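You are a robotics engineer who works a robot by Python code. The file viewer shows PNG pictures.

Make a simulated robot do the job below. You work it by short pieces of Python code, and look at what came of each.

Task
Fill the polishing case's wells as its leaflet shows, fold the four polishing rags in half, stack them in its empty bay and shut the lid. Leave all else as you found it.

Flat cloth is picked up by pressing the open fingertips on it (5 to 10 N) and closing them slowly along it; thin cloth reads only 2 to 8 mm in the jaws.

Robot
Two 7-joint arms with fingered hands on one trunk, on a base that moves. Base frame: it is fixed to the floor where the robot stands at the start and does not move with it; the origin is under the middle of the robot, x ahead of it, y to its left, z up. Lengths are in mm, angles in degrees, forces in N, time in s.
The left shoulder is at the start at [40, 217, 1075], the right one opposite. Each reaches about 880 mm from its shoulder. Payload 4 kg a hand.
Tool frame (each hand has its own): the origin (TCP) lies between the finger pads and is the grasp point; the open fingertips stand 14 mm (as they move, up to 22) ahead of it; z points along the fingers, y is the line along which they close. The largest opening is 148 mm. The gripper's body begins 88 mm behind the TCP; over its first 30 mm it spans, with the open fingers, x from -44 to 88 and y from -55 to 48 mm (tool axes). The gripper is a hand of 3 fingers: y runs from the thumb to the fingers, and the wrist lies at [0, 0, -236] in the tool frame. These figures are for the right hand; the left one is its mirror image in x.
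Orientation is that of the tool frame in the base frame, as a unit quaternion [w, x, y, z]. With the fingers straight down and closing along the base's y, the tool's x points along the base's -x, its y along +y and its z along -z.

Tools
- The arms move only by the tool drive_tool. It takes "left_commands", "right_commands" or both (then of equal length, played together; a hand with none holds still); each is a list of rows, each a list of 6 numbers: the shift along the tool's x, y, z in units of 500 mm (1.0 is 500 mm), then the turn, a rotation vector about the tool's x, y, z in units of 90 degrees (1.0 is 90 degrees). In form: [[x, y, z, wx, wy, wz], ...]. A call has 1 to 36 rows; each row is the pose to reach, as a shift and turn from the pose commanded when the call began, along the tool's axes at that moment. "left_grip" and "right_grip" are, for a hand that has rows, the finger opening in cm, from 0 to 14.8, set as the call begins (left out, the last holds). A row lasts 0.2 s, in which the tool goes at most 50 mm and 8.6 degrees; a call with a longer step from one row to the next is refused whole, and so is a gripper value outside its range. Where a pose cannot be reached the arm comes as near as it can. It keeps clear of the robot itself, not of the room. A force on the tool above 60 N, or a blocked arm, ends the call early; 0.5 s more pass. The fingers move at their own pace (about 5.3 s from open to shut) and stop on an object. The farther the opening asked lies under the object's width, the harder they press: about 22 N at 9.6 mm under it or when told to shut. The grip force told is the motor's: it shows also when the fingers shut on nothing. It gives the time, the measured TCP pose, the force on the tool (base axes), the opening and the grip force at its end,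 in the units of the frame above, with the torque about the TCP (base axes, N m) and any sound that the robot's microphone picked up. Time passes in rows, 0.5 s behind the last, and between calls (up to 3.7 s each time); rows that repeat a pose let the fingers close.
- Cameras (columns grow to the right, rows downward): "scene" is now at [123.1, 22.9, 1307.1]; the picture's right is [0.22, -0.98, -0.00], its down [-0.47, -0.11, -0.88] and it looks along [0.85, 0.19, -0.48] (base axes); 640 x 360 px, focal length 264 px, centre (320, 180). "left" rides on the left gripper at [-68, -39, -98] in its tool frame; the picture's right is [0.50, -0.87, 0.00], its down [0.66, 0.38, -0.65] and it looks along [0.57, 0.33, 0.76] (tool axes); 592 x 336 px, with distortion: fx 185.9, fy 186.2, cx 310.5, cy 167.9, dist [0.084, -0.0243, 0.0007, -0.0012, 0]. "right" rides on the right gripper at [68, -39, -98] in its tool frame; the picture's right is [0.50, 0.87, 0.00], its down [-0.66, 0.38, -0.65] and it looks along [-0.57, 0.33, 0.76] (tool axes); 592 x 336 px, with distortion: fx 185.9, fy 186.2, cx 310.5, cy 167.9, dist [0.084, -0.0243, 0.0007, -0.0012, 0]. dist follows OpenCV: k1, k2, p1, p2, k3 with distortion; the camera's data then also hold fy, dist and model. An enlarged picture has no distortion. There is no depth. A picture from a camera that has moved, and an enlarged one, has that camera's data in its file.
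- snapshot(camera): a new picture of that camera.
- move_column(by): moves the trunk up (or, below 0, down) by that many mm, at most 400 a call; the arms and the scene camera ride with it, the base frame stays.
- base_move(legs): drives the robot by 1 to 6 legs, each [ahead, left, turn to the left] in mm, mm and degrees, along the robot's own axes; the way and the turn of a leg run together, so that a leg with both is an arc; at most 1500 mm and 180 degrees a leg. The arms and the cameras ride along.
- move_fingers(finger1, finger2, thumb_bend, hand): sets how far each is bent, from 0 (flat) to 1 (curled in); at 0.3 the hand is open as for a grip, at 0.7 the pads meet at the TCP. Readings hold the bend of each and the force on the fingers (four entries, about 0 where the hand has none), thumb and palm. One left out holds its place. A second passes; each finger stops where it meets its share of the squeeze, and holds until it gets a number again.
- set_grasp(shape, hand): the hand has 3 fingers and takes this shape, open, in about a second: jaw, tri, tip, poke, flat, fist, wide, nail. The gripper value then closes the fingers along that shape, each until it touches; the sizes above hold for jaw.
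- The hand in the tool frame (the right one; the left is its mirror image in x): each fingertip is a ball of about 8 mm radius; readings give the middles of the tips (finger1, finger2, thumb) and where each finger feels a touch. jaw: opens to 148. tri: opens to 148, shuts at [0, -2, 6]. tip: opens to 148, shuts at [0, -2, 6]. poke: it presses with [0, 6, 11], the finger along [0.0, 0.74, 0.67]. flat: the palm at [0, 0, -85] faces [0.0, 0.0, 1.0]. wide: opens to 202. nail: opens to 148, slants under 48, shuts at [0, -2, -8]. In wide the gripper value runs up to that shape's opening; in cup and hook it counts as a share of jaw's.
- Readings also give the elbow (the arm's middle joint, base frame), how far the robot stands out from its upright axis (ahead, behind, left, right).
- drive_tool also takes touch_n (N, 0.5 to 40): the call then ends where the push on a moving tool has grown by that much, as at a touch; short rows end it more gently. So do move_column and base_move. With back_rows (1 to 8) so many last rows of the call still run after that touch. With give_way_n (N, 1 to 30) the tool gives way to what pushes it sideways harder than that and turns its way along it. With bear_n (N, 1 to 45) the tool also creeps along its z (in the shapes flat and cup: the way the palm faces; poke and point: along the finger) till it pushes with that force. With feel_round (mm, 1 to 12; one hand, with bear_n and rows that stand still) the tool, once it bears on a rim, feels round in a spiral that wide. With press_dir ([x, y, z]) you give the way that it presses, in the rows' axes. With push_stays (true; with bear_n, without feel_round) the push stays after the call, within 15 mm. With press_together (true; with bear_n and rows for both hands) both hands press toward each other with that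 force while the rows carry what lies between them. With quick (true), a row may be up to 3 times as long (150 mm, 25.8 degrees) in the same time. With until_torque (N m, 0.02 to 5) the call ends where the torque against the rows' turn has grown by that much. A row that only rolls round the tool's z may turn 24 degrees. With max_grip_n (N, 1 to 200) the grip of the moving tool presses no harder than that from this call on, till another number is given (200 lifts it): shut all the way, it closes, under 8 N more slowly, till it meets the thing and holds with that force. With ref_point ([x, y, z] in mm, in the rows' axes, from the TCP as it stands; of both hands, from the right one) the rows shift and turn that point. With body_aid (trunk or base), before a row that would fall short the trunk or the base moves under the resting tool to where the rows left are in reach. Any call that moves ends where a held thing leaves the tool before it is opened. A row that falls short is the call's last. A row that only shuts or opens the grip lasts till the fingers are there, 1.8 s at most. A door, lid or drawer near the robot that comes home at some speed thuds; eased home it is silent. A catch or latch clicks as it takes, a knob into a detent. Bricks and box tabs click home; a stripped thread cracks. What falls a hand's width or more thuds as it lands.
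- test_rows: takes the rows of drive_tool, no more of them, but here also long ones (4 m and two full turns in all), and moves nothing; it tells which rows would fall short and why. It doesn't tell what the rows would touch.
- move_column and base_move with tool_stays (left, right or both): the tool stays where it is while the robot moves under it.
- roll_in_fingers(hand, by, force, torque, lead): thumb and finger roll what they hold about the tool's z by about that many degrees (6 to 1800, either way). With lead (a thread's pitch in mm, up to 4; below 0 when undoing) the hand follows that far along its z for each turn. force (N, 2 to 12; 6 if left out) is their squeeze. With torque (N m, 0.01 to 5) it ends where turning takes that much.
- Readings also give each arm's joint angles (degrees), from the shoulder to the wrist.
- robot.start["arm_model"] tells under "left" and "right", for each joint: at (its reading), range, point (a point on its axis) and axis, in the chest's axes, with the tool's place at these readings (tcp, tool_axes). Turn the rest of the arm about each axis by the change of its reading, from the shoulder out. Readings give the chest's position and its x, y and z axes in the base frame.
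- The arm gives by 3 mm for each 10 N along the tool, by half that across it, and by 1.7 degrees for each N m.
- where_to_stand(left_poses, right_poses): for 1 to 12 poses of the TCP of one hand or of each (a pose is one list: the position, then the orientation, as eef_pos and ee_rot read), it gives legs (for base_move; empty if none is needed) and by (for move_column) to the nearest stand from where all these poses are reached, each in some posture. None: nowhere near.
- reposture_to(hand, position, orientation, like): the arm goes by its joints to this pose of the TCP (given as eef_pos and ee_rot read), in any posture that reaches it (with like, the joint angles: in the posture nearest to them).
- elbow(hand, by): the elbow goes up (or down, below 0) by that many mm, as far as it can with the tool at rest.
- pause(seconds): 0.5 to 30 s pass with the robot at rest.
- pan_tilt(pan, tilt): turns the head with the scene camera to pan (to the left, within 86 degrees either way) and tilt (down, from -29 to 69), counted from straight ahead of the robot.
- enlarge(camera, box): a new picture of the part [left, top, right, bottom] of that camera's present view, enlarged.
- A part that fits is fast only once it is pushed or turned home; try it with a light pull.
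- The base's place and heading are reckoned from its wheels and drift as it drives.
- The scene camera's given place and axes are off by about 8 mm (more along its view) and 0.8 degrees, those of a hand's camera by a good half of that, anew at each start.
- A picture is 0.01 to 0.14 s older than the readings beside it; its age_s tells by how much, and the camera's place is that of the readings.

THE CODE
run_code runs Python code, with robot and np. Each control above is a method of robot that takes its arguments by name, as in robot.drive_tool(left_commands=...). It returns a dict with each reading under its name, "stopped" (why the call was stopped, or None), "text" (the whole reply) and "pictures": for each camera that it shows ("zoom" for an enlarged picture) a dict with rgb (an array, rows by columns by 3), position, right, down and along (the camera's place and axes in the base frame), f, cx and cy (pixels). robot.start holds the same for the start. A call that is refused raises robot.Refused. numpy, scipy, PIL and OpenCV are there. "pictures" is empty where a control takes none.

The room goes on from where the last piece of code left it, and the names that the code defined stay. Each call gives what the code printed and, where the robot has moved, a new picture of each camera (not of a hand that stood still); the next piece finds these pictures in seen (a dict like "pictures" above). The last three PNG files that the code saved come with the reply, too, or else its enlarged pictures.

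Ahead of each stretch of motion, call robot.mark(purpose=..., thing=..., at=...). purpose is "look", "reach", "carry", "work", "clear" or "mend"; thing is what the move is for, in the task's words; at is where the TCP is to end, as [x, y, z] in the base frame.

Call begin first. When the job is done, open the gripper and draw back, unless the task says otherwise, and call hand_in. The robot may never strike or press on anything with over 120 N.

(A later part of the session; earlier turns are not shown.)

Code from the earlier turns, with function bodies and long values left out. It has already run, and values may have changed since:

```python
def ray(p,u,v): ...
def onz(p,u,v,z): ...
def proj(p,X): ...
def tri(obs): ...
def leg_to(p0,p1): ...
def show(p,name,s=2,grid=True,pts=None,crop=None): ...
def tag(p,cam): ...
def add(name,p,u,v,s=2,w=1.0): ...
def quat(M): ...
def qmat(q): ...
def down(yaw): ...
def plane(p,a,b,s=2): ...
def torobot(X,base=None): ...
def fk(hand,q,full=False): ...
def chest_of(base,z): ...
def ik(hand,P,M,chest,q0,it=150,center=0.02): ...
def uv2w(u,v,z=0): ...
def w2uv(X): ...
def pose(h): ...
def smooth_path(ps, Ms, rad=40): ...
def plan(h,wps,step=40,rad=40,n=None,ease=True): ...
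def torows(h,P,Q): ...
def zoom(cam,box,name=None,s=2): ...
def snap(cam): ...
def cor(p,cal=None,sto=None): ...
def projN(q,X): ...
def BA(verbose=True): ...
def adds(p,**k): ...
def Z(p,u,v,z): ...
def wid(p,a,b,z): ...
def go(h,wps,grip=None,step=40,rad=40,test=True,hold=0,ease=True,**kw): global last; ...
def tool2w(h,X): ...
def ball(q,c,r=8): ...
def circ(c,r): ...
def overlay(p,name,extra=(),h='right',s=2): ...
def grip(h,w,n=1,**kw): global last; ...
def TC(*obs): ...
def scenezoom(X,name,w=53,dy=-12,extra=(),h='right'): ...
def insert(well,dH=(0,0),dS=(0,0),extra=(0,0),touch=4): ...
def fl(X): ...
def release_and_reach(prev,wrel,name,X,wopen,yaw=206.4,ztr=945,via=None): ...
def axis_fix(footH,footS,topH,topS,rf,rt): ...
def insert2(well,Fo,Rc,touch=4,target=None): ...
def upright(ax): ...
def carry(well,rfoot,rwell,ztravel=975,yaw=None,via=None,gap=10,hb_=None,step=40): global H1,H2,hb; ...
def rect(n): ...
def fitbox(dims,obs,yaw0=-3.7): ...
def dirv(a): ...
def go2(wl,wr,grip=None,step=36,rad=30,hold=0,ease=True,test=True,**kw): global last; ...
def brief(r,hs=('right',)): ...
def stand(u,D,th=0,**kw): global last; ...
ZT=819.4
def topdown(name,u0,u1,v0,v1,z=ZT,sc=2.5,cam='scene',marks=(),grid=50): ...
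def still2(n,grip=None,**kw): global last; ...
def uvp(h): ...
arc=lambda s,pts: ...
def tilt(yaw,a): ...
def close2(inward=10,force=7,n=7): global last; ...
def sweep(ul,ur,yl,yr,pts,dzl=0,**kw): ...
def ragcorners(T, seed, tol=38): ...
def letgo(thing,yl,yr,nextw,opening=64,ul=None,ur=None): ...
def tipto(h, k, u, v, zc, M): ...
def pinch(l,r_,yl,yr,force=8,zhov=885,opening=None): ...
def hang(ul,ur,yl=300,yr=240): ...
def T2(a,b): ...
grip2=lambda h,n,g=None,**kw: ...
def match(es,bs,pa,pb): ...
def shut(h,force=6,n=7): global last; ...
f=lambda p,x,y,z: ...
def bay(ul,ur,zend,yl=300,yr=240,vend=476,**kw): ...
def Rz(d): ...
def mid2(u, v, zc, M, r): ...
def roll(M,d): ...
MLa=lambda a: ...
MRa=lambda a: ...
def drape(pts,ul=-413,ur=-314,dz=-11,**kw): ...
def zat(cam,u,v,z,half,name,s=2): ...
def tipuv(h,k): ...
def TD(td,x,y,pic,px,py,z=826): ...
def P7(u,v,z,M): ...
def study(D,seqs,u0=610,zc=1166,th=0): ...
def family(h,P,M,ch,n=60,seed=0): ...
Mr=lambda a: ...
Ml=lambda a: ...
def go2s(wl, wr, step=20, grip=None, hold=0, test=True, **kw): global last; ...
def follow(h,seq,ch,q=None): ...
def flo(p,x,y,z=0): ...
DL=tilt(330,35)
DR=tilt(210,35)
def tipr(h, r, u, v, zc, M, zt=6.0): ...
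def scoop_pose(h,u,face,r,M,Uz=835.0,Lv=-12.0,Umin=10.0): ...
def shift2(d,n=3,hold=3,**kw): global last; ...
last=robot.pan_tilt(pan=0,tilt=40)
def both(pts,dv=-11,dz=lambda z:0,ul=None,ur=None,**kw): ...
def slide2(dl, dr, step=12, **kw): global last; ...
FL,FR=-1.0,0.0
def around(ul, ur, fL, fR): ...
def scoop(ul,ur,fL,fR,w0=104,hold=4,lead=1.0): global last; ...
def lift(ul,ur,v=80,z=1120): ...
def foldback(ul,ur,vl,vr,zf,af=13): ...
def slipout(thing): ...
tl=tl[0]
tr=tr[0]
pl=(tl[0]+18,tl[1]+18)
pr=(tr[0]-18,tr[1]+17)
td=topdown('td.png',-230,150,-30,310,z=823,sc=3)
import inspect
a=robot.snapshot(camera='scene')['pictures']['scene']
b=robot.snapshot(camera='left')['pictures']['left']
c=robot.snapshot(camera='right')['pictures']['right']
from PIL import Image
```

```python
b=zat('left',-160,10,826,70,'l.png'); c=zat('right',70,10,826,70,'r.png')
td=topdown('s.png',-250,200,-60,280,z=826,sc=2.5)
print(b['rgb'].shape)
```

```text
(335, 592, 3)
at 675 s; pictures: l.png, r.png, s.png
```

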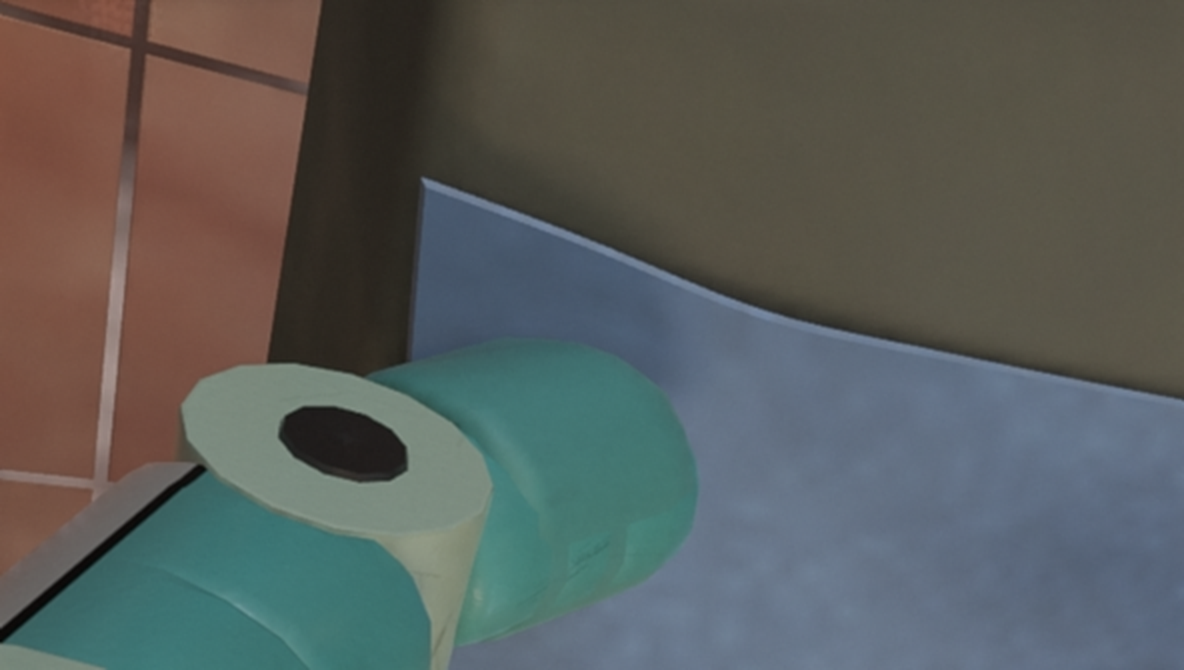

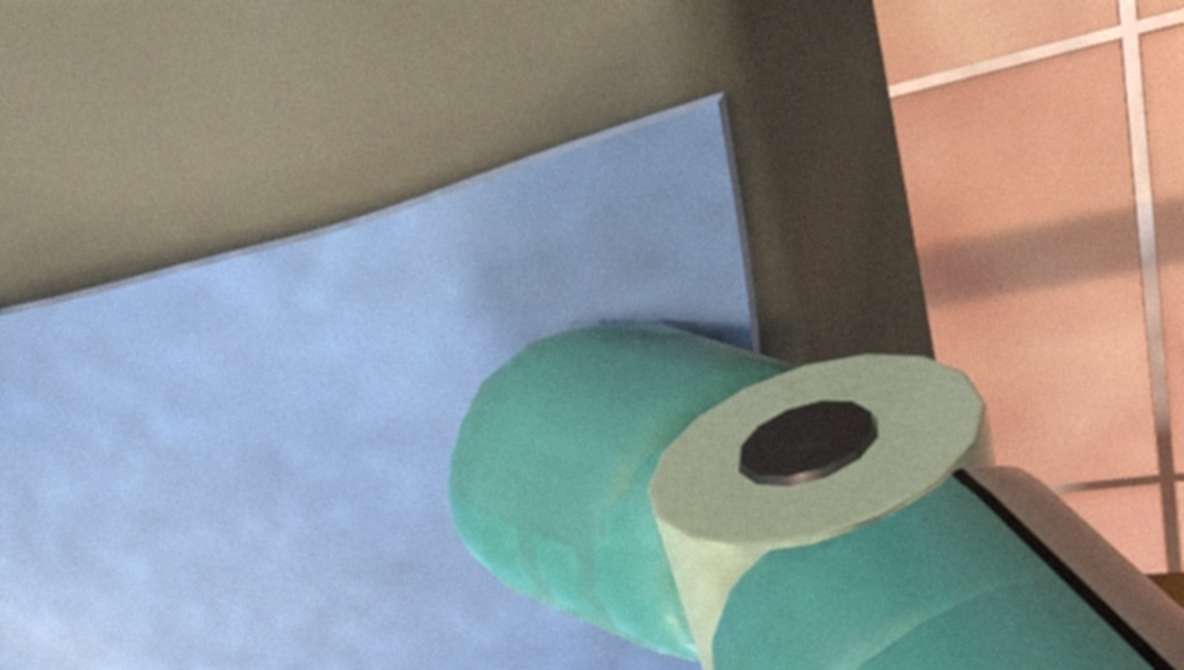

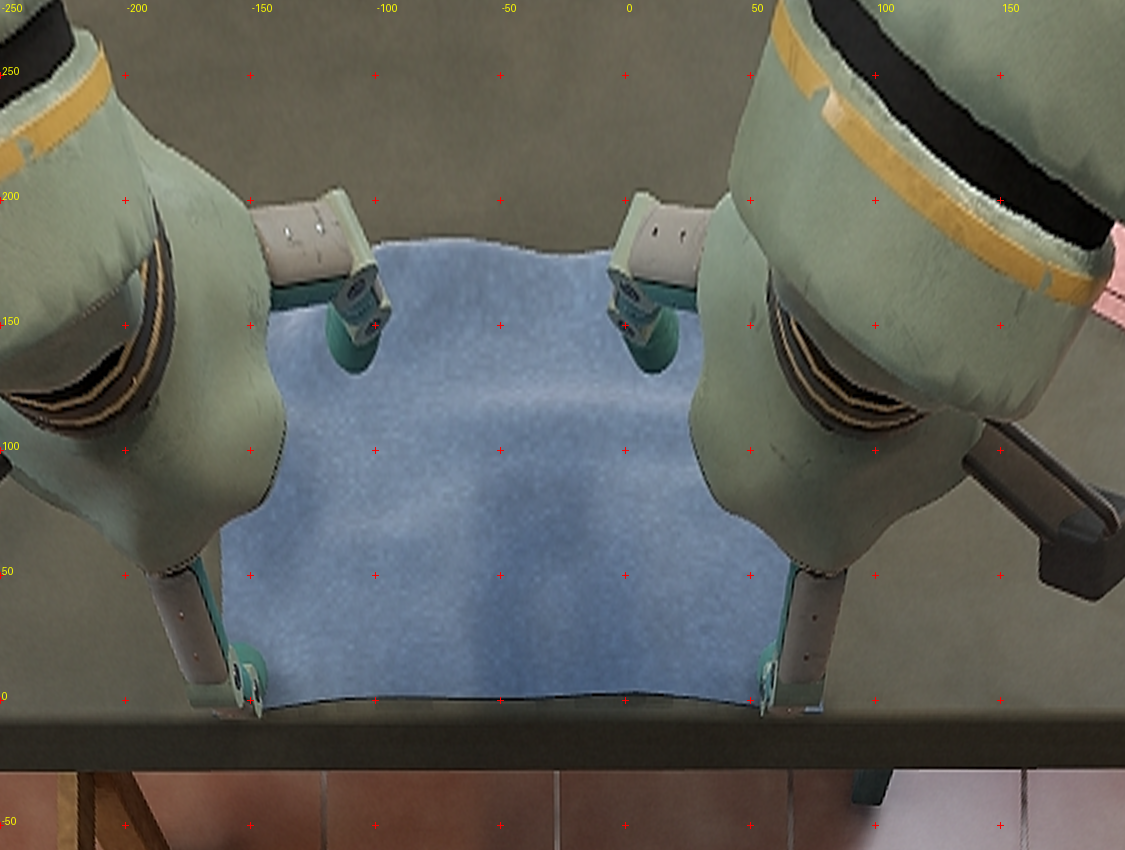

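```python
print('face L',f(b,322,0,793),f(b,268,360,793),'R',f(c,875,0,793),f(c,933,355,793))
for z in (823,826,829): print(z,f(b,422,180,z),f(b,408,360,z),f(c,723,95,z),f(c,760,350,z))
print(TD(td,823,711,c,723,95))
print(f(b,780,318,824),f(b,1184,402,824),f(c,340,225,824),f(c,0,310,824), ZT)
```

```text
face L [-163.2    0.4  793. ] [-132.5    0.5  793. ] R [ 71.8   1.5 793. ] [ 43.5   1.8 793. ]
823 [-166.7   -0.3  823. ] [-153.7    1.   823. ] [ 81.5   1.1 823. ] [ 64.9   2.4 823. ]
826 [-168.2   -1.3  826. ] [-155.6    0.   826. ] [ 82.8  -0.1 826. ] [ 66.8   1.3 826. ]
829 [-169.8   -2.2  829. ] [-157.5   -0.9  829. ] [ 84.2  -1.2 829. ] [ 68.6   0.1 829. ]
(array([ 80.4,   1.8, 819.4]), 1.3)
[-163.2   24.4  824. ] [-163.7   63.7  824. ] [ 80.4  25.7 824. ] [ 80.8  56.8 824. ] 819.4
at 675 s; pictures: none, as the robot has not moved
```

```python
FL,FR=0.5,1.6
robot.mark(purpose='work',thing='blue polishing rag',at=fl(tipr('right',60,62,6,828.5,DR)[0]))
pts=[(13,836),(26,837),(32,833),(32,828.4)]
go2s([tipr('left',60,-148,v,z,DL) for v,z in pts],[tipr('right',60,62,v+1,z+0.2,DR) for v,z in pts],step=8,hold=1)
slide2((0,-27,0),(0,-27,0),step=9)
b=zat('left',-160,0,826,70,'l.png'); c=zat('right',70,0,826,70,'r.png')
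td=topdown('s.png',-250,200,-60,280,z=822,sc=2.5)
```

```text
t 677.5 stopped: None ['stops so far: 1, the hardest at 62 N']
  left uv [-147.2   76.1  868.7] F [-0.2, -1.1, 2.5] w 105.8 gf 0.1 ff [0.0, 0.0, 0.0, 0.1, 0.0, 0.0] 
    tips [[-52.0, 29.6, 6.4], [51.3, 29.5, 5.8], [0.6, -60.2, 6.5]] q [112.0, 30.0, -119.0, 115.0, -139.0, 76.0, 133.0] chest z 1060.4
  right uv [ 61.3  76.6 867.5] F [-0.2, -4.2, 2.2] w 102.7 gf 0.0 ff [0.0, 0.0, 0.1, 0.0, 0.0, 0.1] 
    tips [[49.2, 28.0, 6.4], [-50.3, 30.3, 5.5], [-0.4, -59.8, 6.2]] q [97.0, 26.0, -99.0, 111.0, -150.0, 96.0, 121.0] chest z 1060.4
t 679.0 stopped: None ['stops so far: 1, the hardest at 62 N']
  left uv [-147.9   50.9  867.8] F [0.1, 2.3, 2.1] w 102.6 gf 0.2 ff [0.0, 0.1, 0.0, 0.1, 0.0, 0.0] 
    tips [[-49.7, 29.9, 6.2], [51.3, 29.5, 5.8], [0.6, -60.2, 6.5]] q [112.0, 31.0, -119.0, 121.0, -143.0, 79.0, 137.0] chest z 1060.4
  right uv [ 62.7  51.6 867.5] F [0.4, 1.0, 2.5] w 101.4 gf 0.0 ff [0.0, 0.0, 0.1, 0.1, 0.1, 0.1] 
    tips [[48.7, 28.3, 5.5], [-50.3, 30.3, 5.5], [-0.4, -59.8, 6.2]] q [98.0, 26.0, -100.0, 117.0, -153.0, 100.0, 124.0] chest z 1060.4
[array([-147.5,    7.2,  829.2]), array([ 62.3,   8.8, 830.6])]
at 679 s; pictures: scene, right, left, l.png, r.png, s.png
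```

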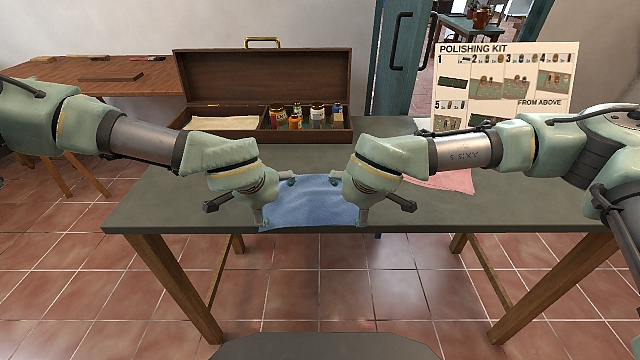

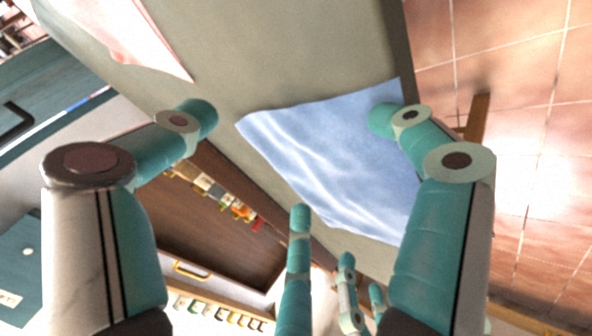

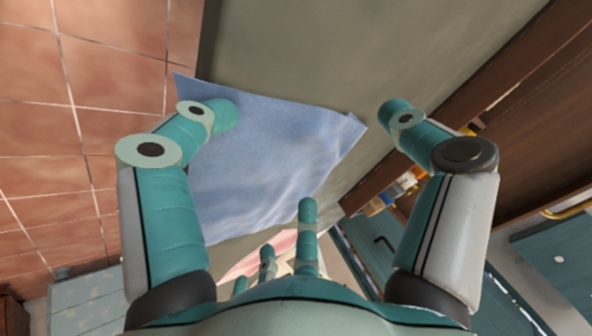

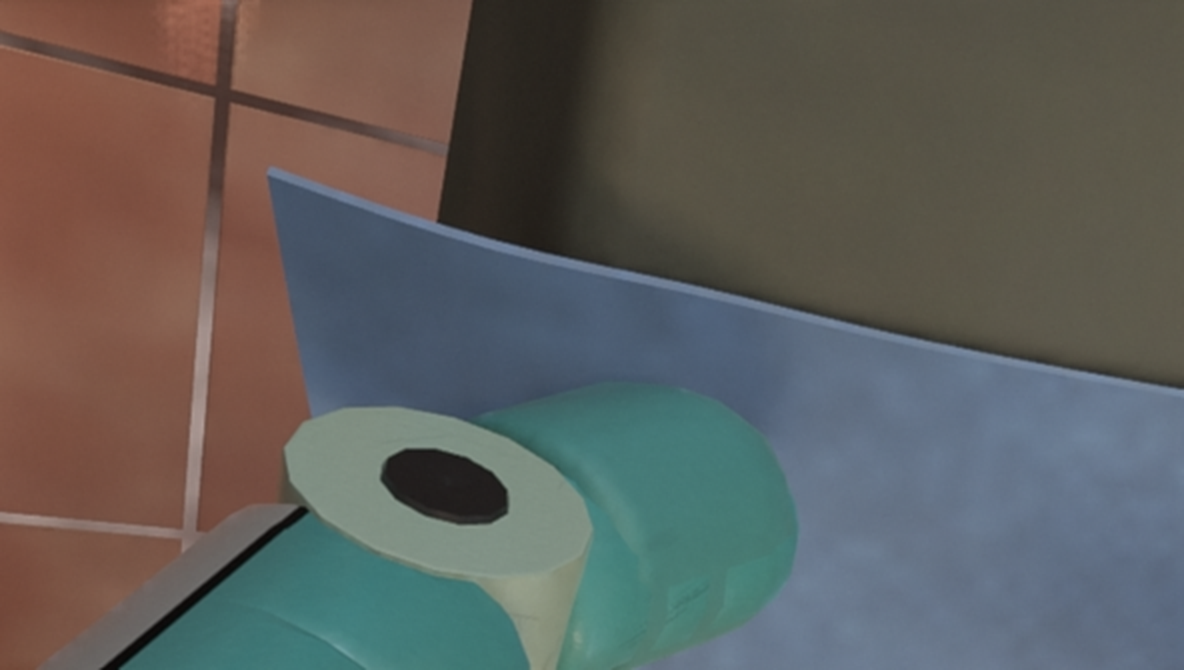

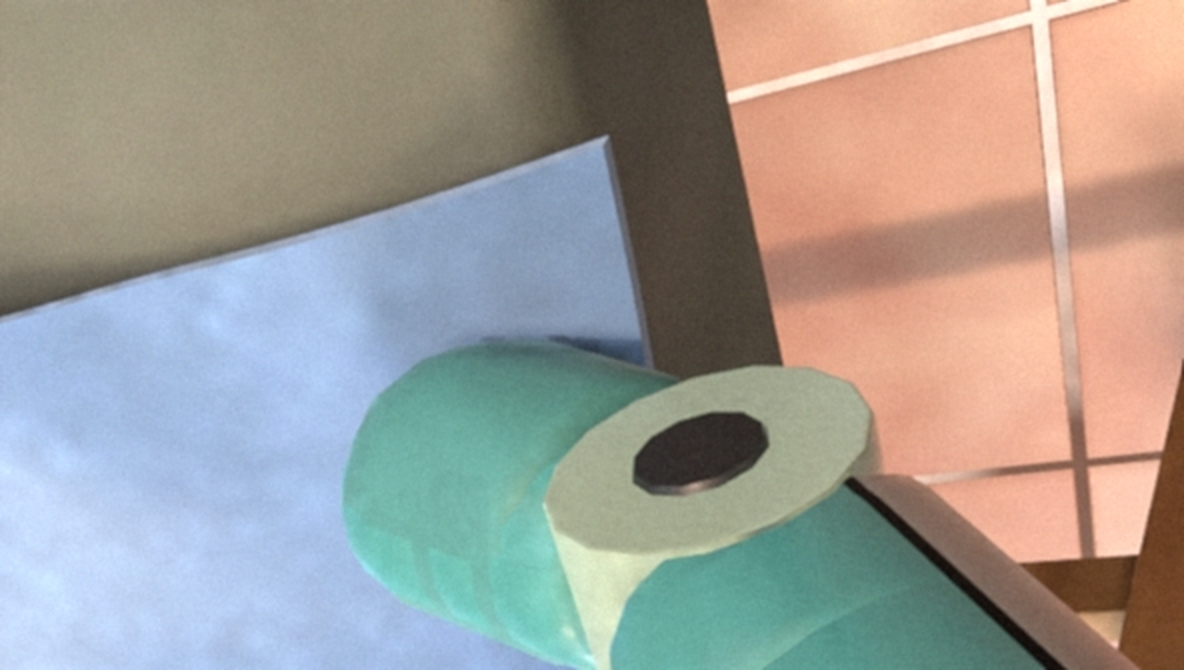

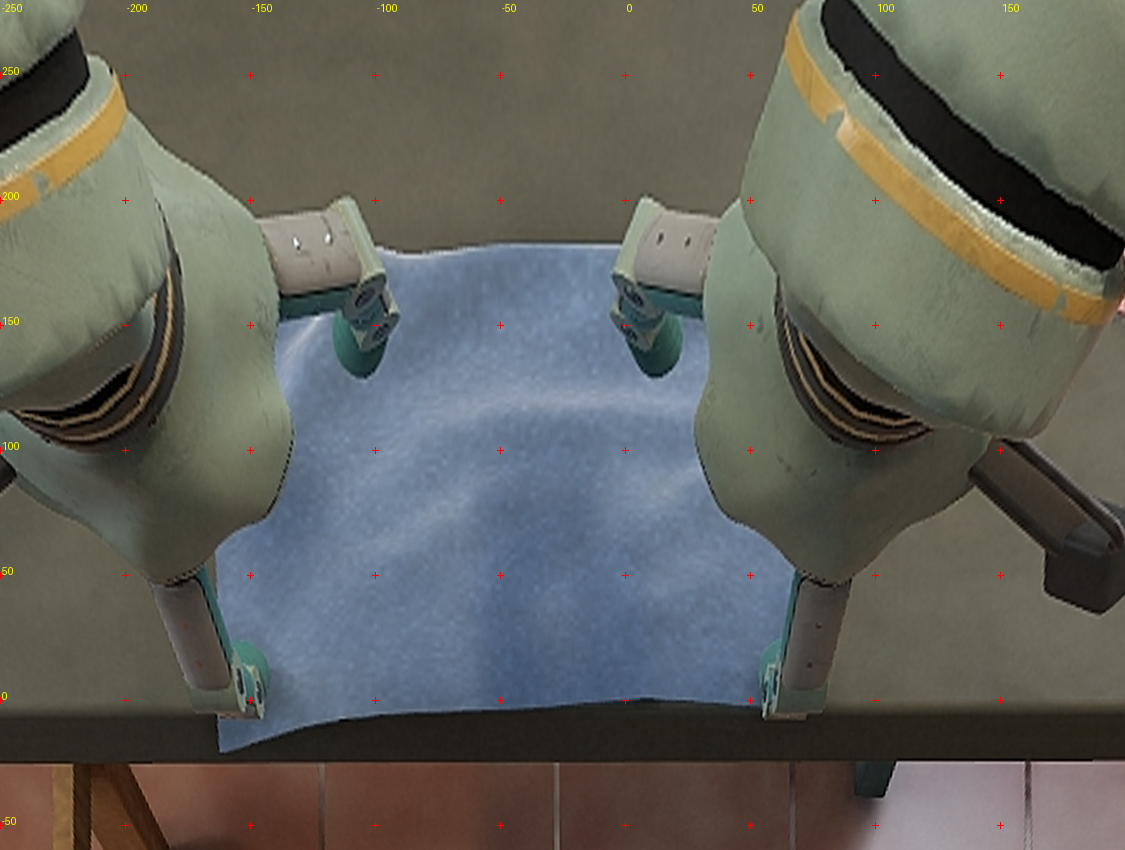

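```python
print(f(b,268,170,822),f(b,312,412,822),f(c,608,137,822),f(c,652,365,822))
```

```text
(h, wps, grip=None, step=40, rad=40, test=True, hold=0, ease=True, **kw)
[-164.3  -16.6  822. ] [-148.5  -13.   822. ] [ 80.2  -1.5 822. ] [ 64.6  -0.6 822. ]
at 679 s; pictures: none, as the robot has not moved
```

```python
robot.mark(purpose='mend',thing='blue polishing rag',at=fl(tipr('right',60,62,5,828.5,DR)[0]))
pl=[(7,840),(9,850),(18,848),(20,838),(20,828.4)]
pr=[(8,840),(13,851),(30,849),(33,838),(33,828.6)]
go2s([tipr('left',60,-147,v,z,DL) for v,z in pl],[tipr('right',60,62,v,z,DR) for v,z in pr],step=9,hold=1)
b=zat('left',-160,0,826,70,'l.png'); c=zat('right',70,0,826,70,'r.png')
print([tipuv(h,0) for h in ('left','right')])
```

```text
t 681.4 stopped: None ['stops so far: 1, the hardest at 62 N']
  left uv [-146.5   64.5  868.4] F [-0.4, -0.9, 2.3] w 103.8 gf 0.0 ff [0.1, 0.1, 0.0, 0.1, 0.0, 0.0] 
    tips [[-51.9, 30.2, 5.8], [51.3, 29.5, 5.8], [0.6, -60.2, 6.5]] q [112.0, 30.0, -119.0, 118.0, -141.0, 77.0, 135.0] chest z 1060.0
  right uv [ 60.7  76.8 868.5] F [-0.4, -2.8, 2.5] w 105.9 gf 0.0 ff [0.0, 0.0, 0.1, 0.0, 0.1, 0.1] 
    tips [[51.0, 29.5, 6.7], [-50.3, 30.3, 5.5], [-0.4, -59.8, 6.2]] q [97.0, 26.0, -98.0, 111.0, -151.0, 97.0, 120.0] chest z 1060.0
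[array([-146.3,   18.7,  829.1]), array([ 60.8,  32.2, 829.4])]
at 681 s; pictures: scene, right, left, l.png, r.png
```

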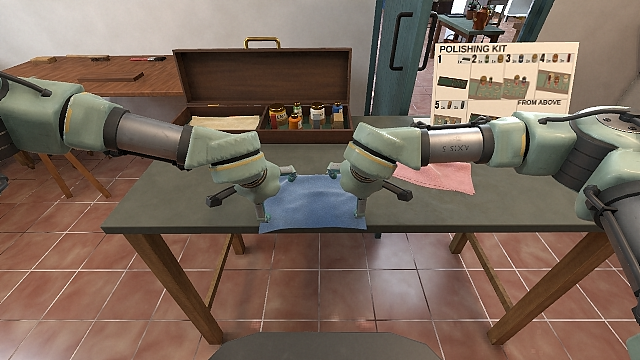

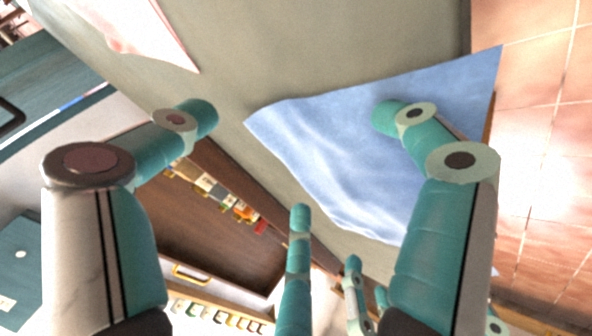

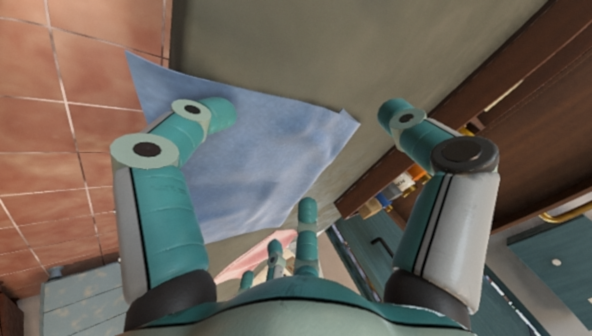

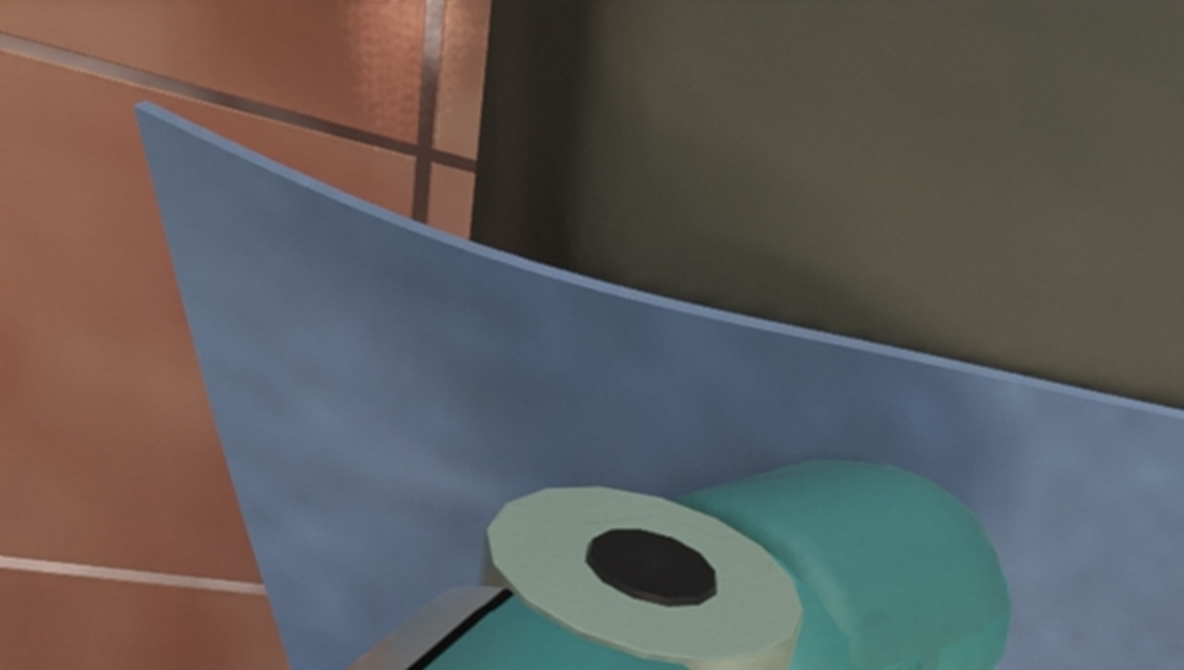

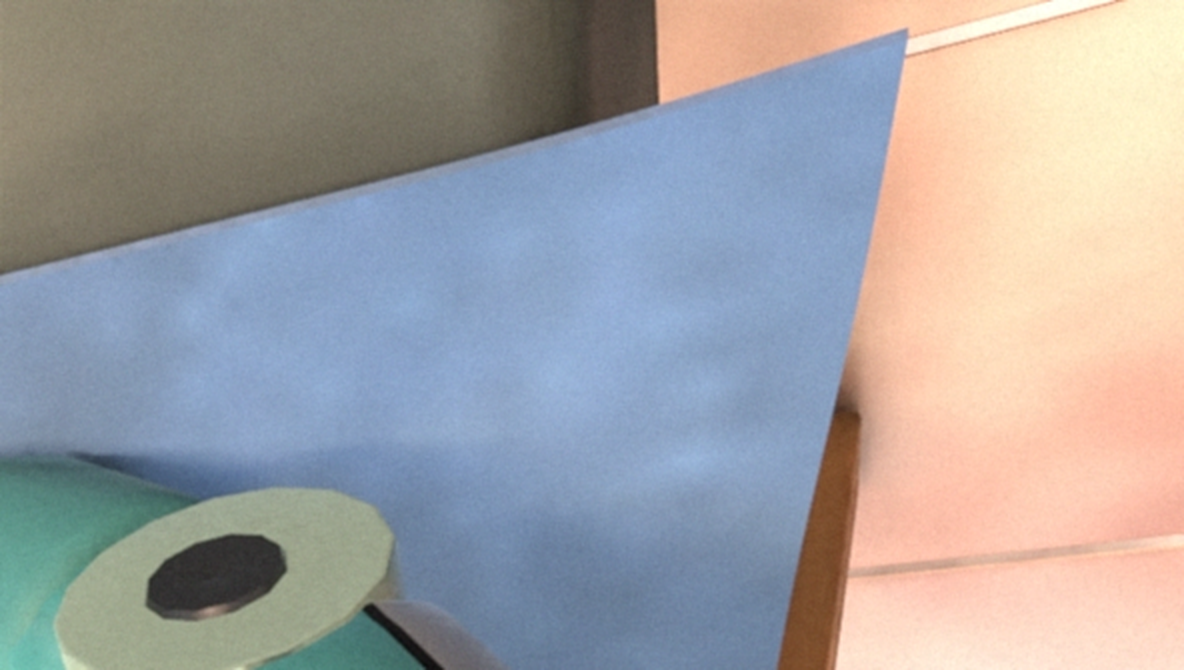

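```python
for z in (815,822,828): print(z,f(b,137,105,z),f(b,288,665,z),f(c,907,30,z),f(c,780,665,z))
td=topdown('s.png',-250,200,-60,280,z=822,sc=2.5)
```

```text
815 [-161.6  -18.4  815. ] [-124.7  -11.4  815. ] [ 76.1 -10.1 815. ] [ 39.6  -5.9 815. ]
822 [-165.   -18.8  822. ] [-130.3  -12.2  822. ] [ 79.3 -10.3 822. ] [ 45.3  -6.4 822. ]
828 [-167.9  -19.2  828. ] [-135.1  -12.9  828. ] [ 82.1 -10.5 828. ] [ 50.2  -6.9 828. ]
at 681 s; pictures: s.png
```

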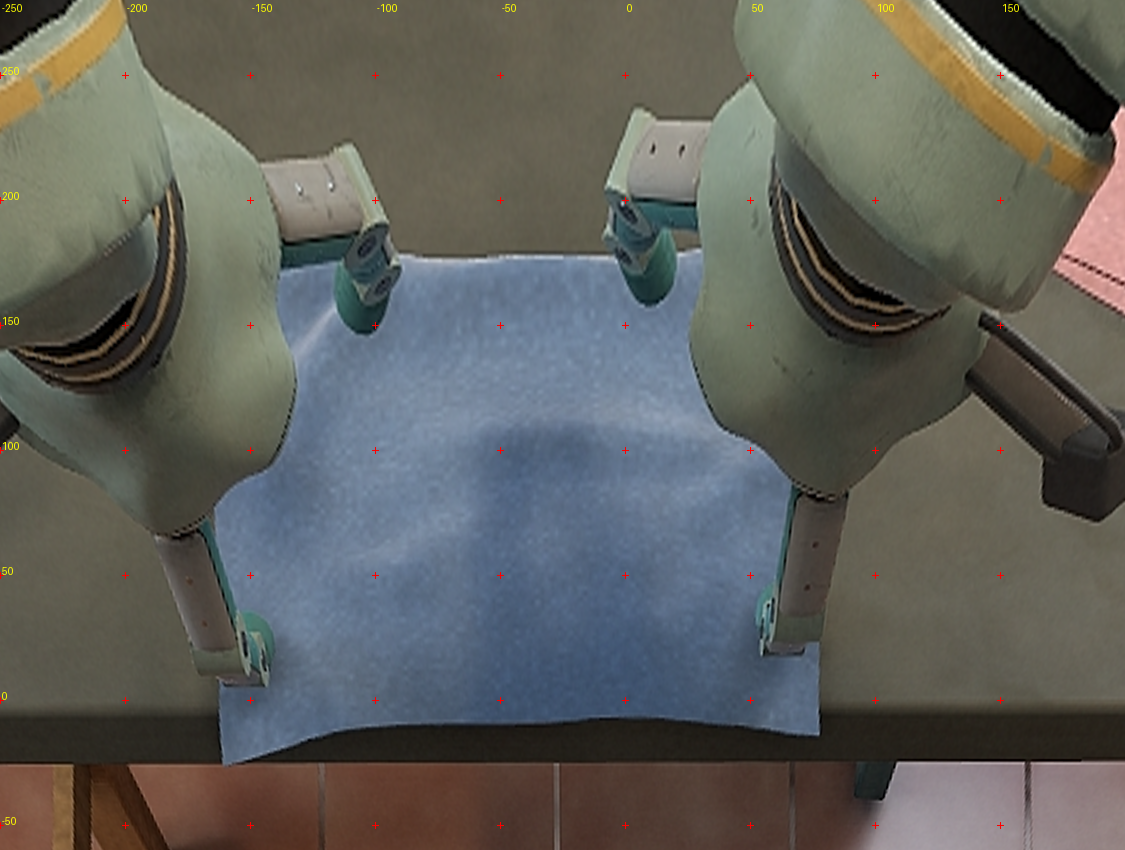

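```python
robot.mark(purpose='work',thing='blue polishing rag',at=fl(tipr('right',60,62,13,828.5,DR)[0]))
slide2((0,-12,0),(0,-19,0),step=8)
b=zat('left',-160,-10,822,70,'l.png'); c=zat('right',70,-10,822,70,'r.png')
td=topdown('s.png',-250,200,-60,280,z=820,sc=2.5)
```

```text
t 682.8 stopped: None ['stops so far: 1, the hardest at 62 N']
  left uv [-146.8   53.7  867.8] F [0.3, 2.3, 2.8] w 102.7 gf 0.1 ff [0.1, 0.1, 0.0, 0.1, 0.0, 0.1] 
    tips [[-50.5, 29.3, 7.3], [51.3, 29.5, 5.8], [0.6, -60.2, 6.5]] q [112.0, 31.0, -119.0, 120.0, -142.0, 78.0, 137.0] chest z 1060.2
  right uv [ 61.1  59.3 867.8] F [-0.2, 0.6, 2.1] w 102.2 gf 0.1 ff [0.1, 0.0, 0.0, 0.0, 0.0, 0.0] 
    tips [[48.7, 28.4, 7.1], [-50.3, 30.3, 5.5], [-0.4, -59.8, 6.2]] q [98.0, 26.0, -100.0, 115.0, -152.0, 98.0, 123.0] chest z 1060.2
[array([-146.6,   10.1,  828.3]), array([ 61. ,  17.1, 829.7])]
at 683 s; pictures: scene, right, left, l.png, r.png, s.png
```

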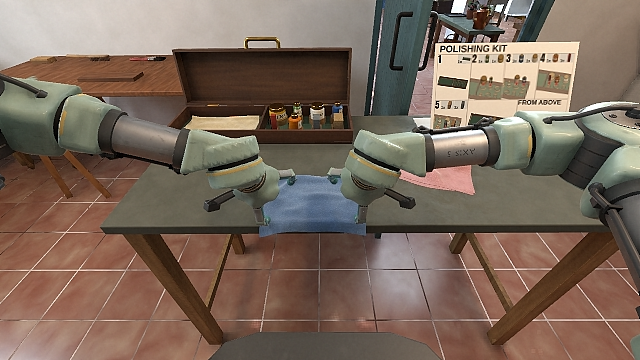

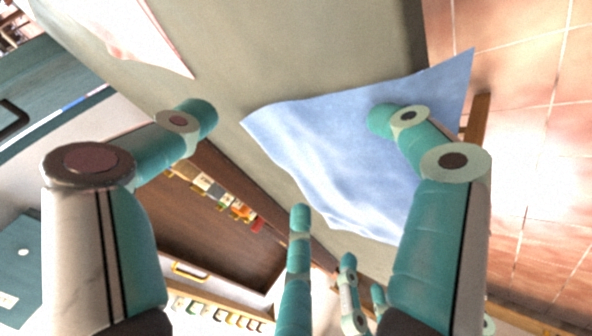

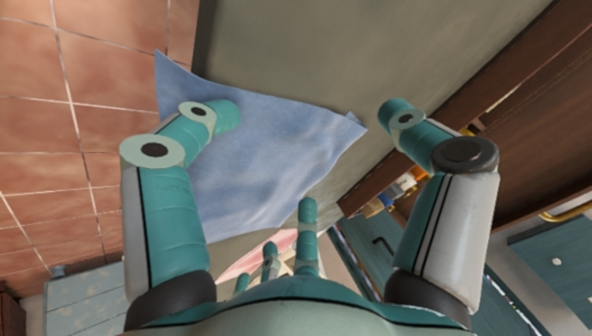

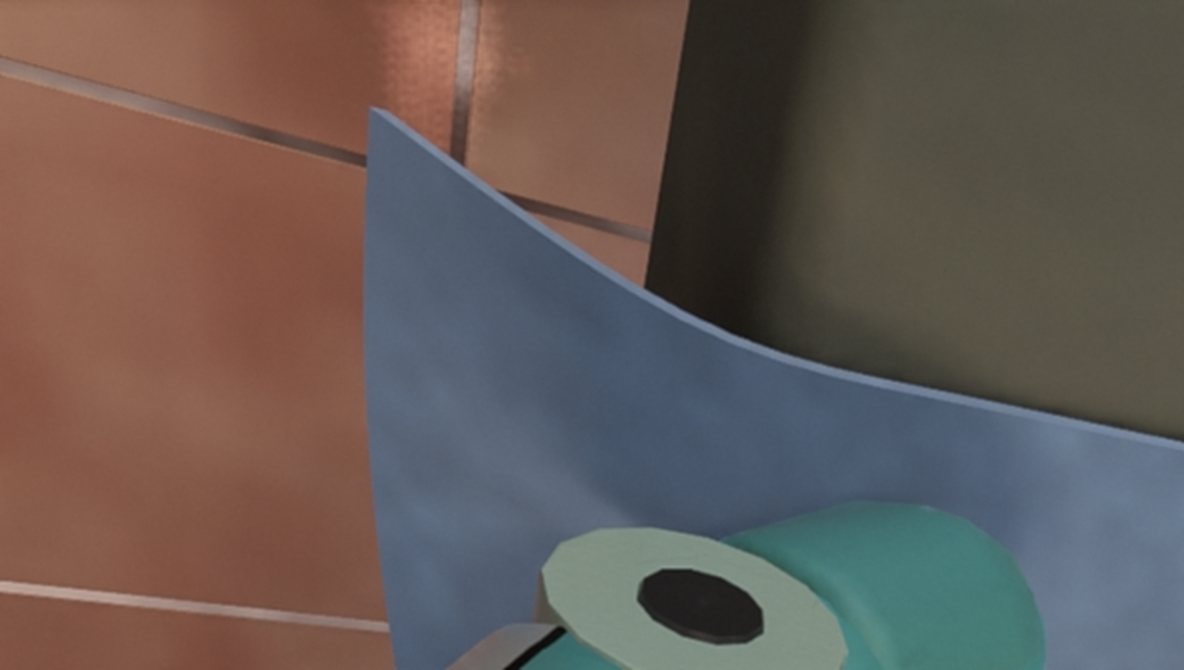

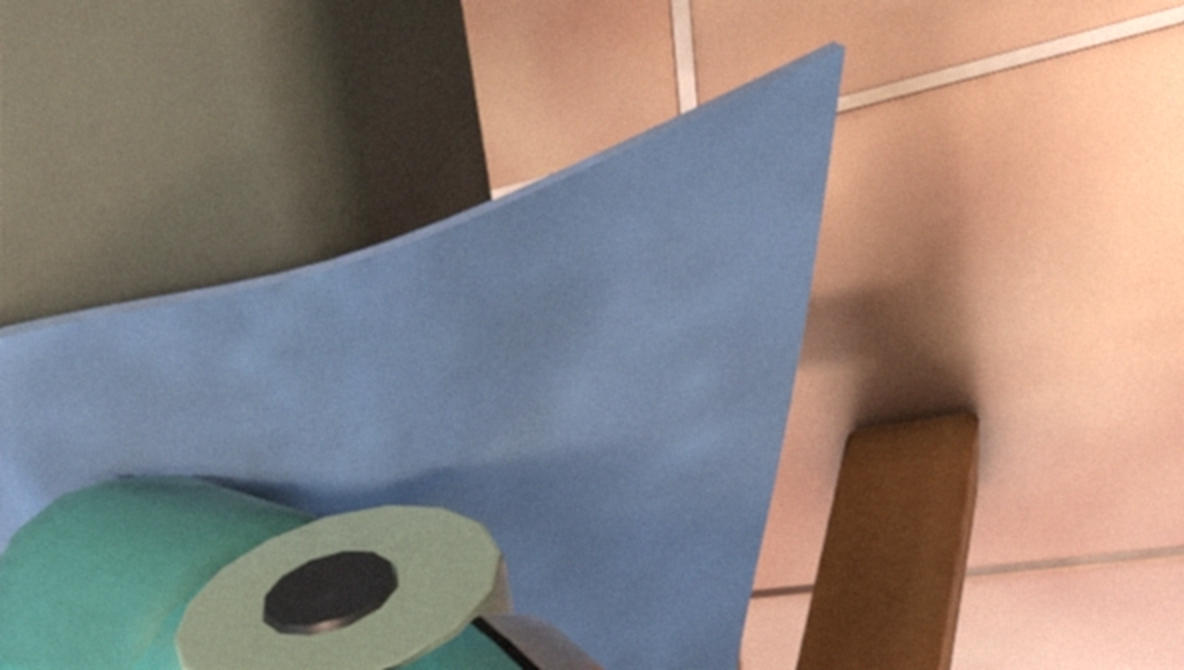

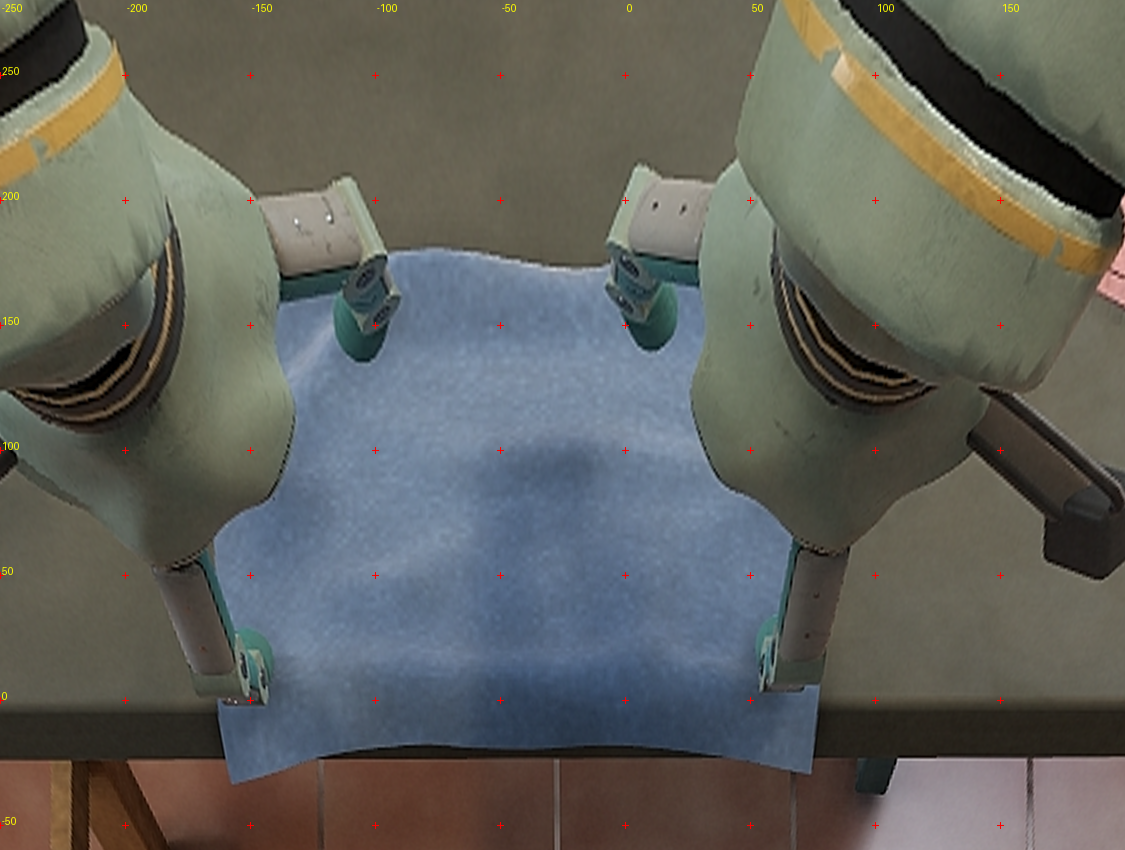

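```python
print(TD(td,232,783,b,372,108,z=820),TD(td,811,773,c,840,45,z=820))
for z in (812,818,824): print(z,f(b,388,625,z),f(c,742,665,z))
```

```text
(array([-162. ,  -18.4,  802. ]), 2.2) (array([ 76.3, -19.1, 807.9]), 1.6)
812 [-129.6  -16.4  812. ] [ 38.7 -13.1 812. ]
818 [-134.   -17.4  818. ] [ 43.6 -14.1 818. ]
824 [-138.5  -18.4  824. ] [ 48.4 -15.1 824. ]
at 683 s; pictures: none, as the robot has not moved
```

```python
def around(ul,ur,fL,fR):
    pts=[(-30,839),(-46,824),(-48,796),(-36,784),(-13,784)]
    w={}
    for h,u,fc,M in (('left',ul,fL,DL),('right',ur,fR,DR)):
        t=tipuv(h,0); w[h]=[tipr(h,60,t[0],t[1]-3,839,M),tipr(h,60,(t[0]+u)/2,min(t[1]-12,fc-10),843,M)]+[tipr(h,60,u,fc+v,z,M) for v,z in pts]
    return go2s(w['left'],w['right'],step=14)
ul,ur=-144,60
robot.mark(purpose='reach',thing='blue polishing rag',at=fl(tipr('right',60,ur,FR-13,784,DR)[0]))
around(ul,ur,FL,FR)
print([tipuv(h,k) for h in ('left','right') for k in range(3)])
td=topdown('s.png',-250,200,-100,240,z=815,sc=2.5)
```

```text
t 685.9 stopped: None ['stops so far: 1, the hardest at 62 N']
  left uv [-143.7   32.3  823.2] F [0.1, 0.2, -0.3] w 105.8 gf 0.1 ff [0.0, 0.0, 0.1, 0.0, 0.1, 0.1] 
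    tips [[-51.7, 29.8, 5.9], [51.3, 29.5, 5.8], [0.6, -60.2, 6.5]] q [108.0, 30.0, -122.0, 124.0, -150.0, 80.0, 144.0] chest z 1058.7
  right uv [ 59.6  33.7 822.3] F [-0.4, -2.5, -1.6] w 105.9 gf 0.1 ff [0.0, 0.0, 0.1, 0.0, 0.0, 0.0] 
    tips [[52.1, 30.6, 6.0], [-50.3, 30.3, 5.5], [-0.4, -59.8, 6.2]] q [94.0, 26.0, -104.0, 120.0, -158.0, 99.0, 130.0] chest z 1058.7
[array([-143.7,  -13.2,  784.1]), array([-92.6,  60. , 835.6]), array([-195.6,   61.1,  835.3]), array([ 59.4, -12.4, 782.8]), array([  8.1,  59.9, 834. ]), array([111.1,  62.3, 834.5])]
at 686 s; pictures: scene, right, left, s.png
```

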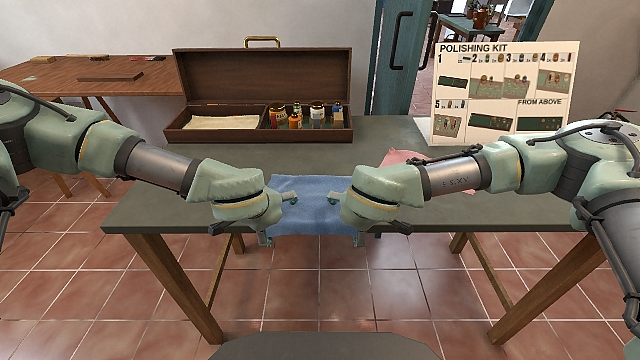

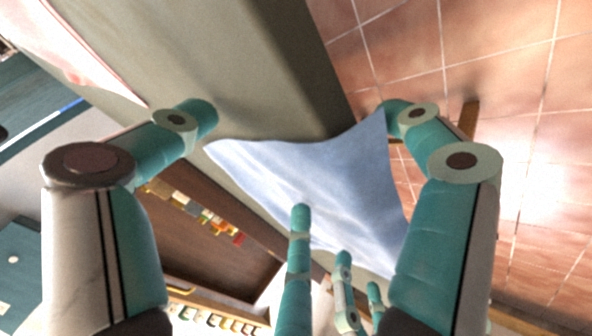

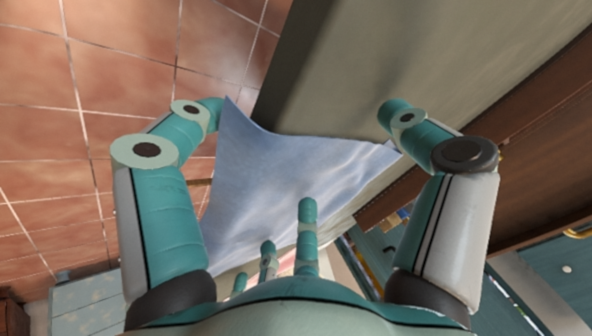

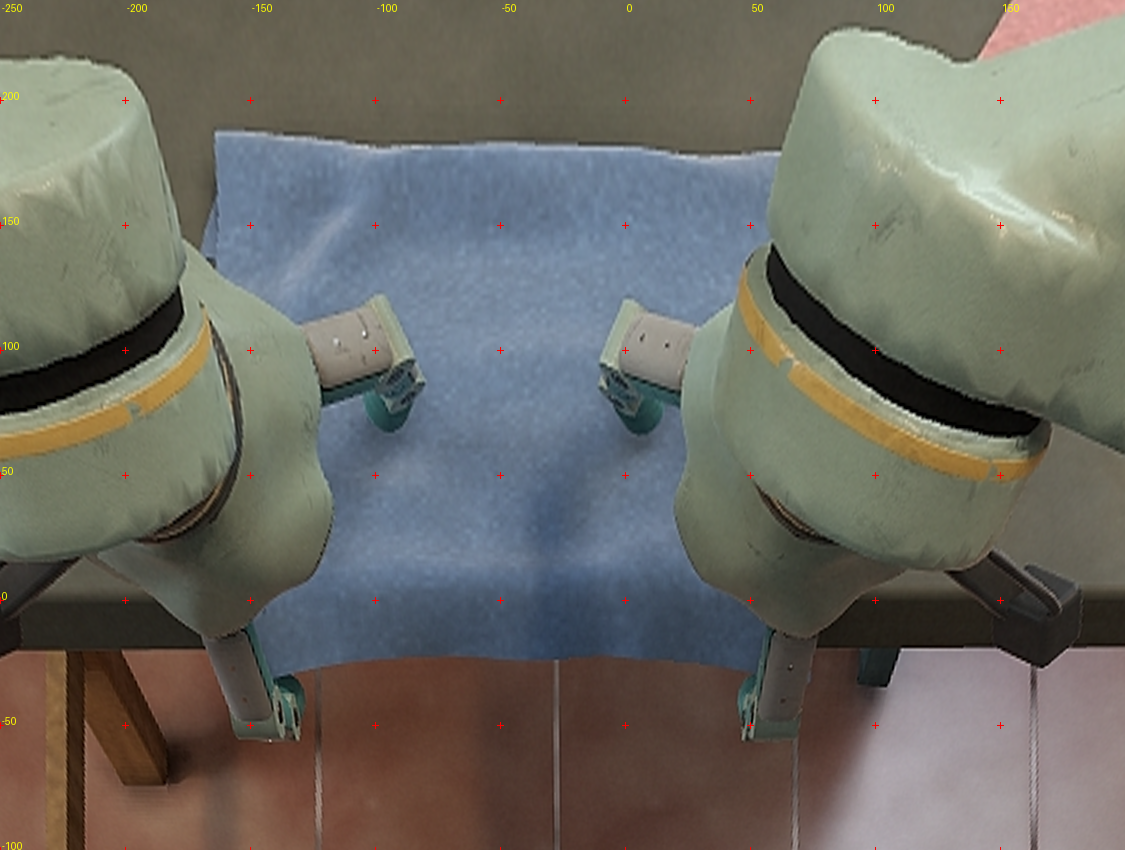

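```python
robot.mark(purpose='reach',thing='blue polishing rag',at=fl(scoop_pose('right',ur,FR,9.5,DR,Uz=841,Umin=11)))
scoop(ul,ur,FL,FR,lead=2.0)
b=zat('left',ul,0,835,70,'l.png'); c=zat('right',ur,0,835,70,'r.png')
```

```text
t 691.1 stopped: None ['stops so far: 1, the hardest at 62 N']
  left uv [-143.8    4.4  842.7] F [0.1, 0.3, -0.5] w 0.0 gf 20.5 ff [0.0, 0.1, 0.1, 0.1, 0.0, 0.1] 
    tips [[-9.4, 5.7, 7.9], [4.9, 3.9, 7.7], [-0.1, -4.9, 7.0]] q [111.0, 30.0, -122.0, 130.0, -150.0, 84.0, 146.0] chest z 1059.8
  right uv [ 60.4   5.4 843. ] F [-0.3, -1.7, -1.8] w 0.0 gf 9.0 ff [0.0, 0.1, 0.0, 0.0, 0.0, 0.1] 
    tips [[12.6, 7.0, 5.5], [-2.4, 5.4, 8.4], [0.0, -4.7, 7.0]] q [97.0, 26.0, -103.0, 126.0, -158.0, 104.0, 132.0] chest z 1059.8
[array([-143.5,   -0.1,  829.9]), array([-137.9,   10.7,  837.7]), array([-148. ,   10.3,  838.3]), array([ 60.6,  -3.3, 830.3]), array([ 54.5,   9.7, 835.8]), array([ 64.5,  11.3, 838.6])]
at 691 s; pictures: scene, right, left, l.png, r.png
```

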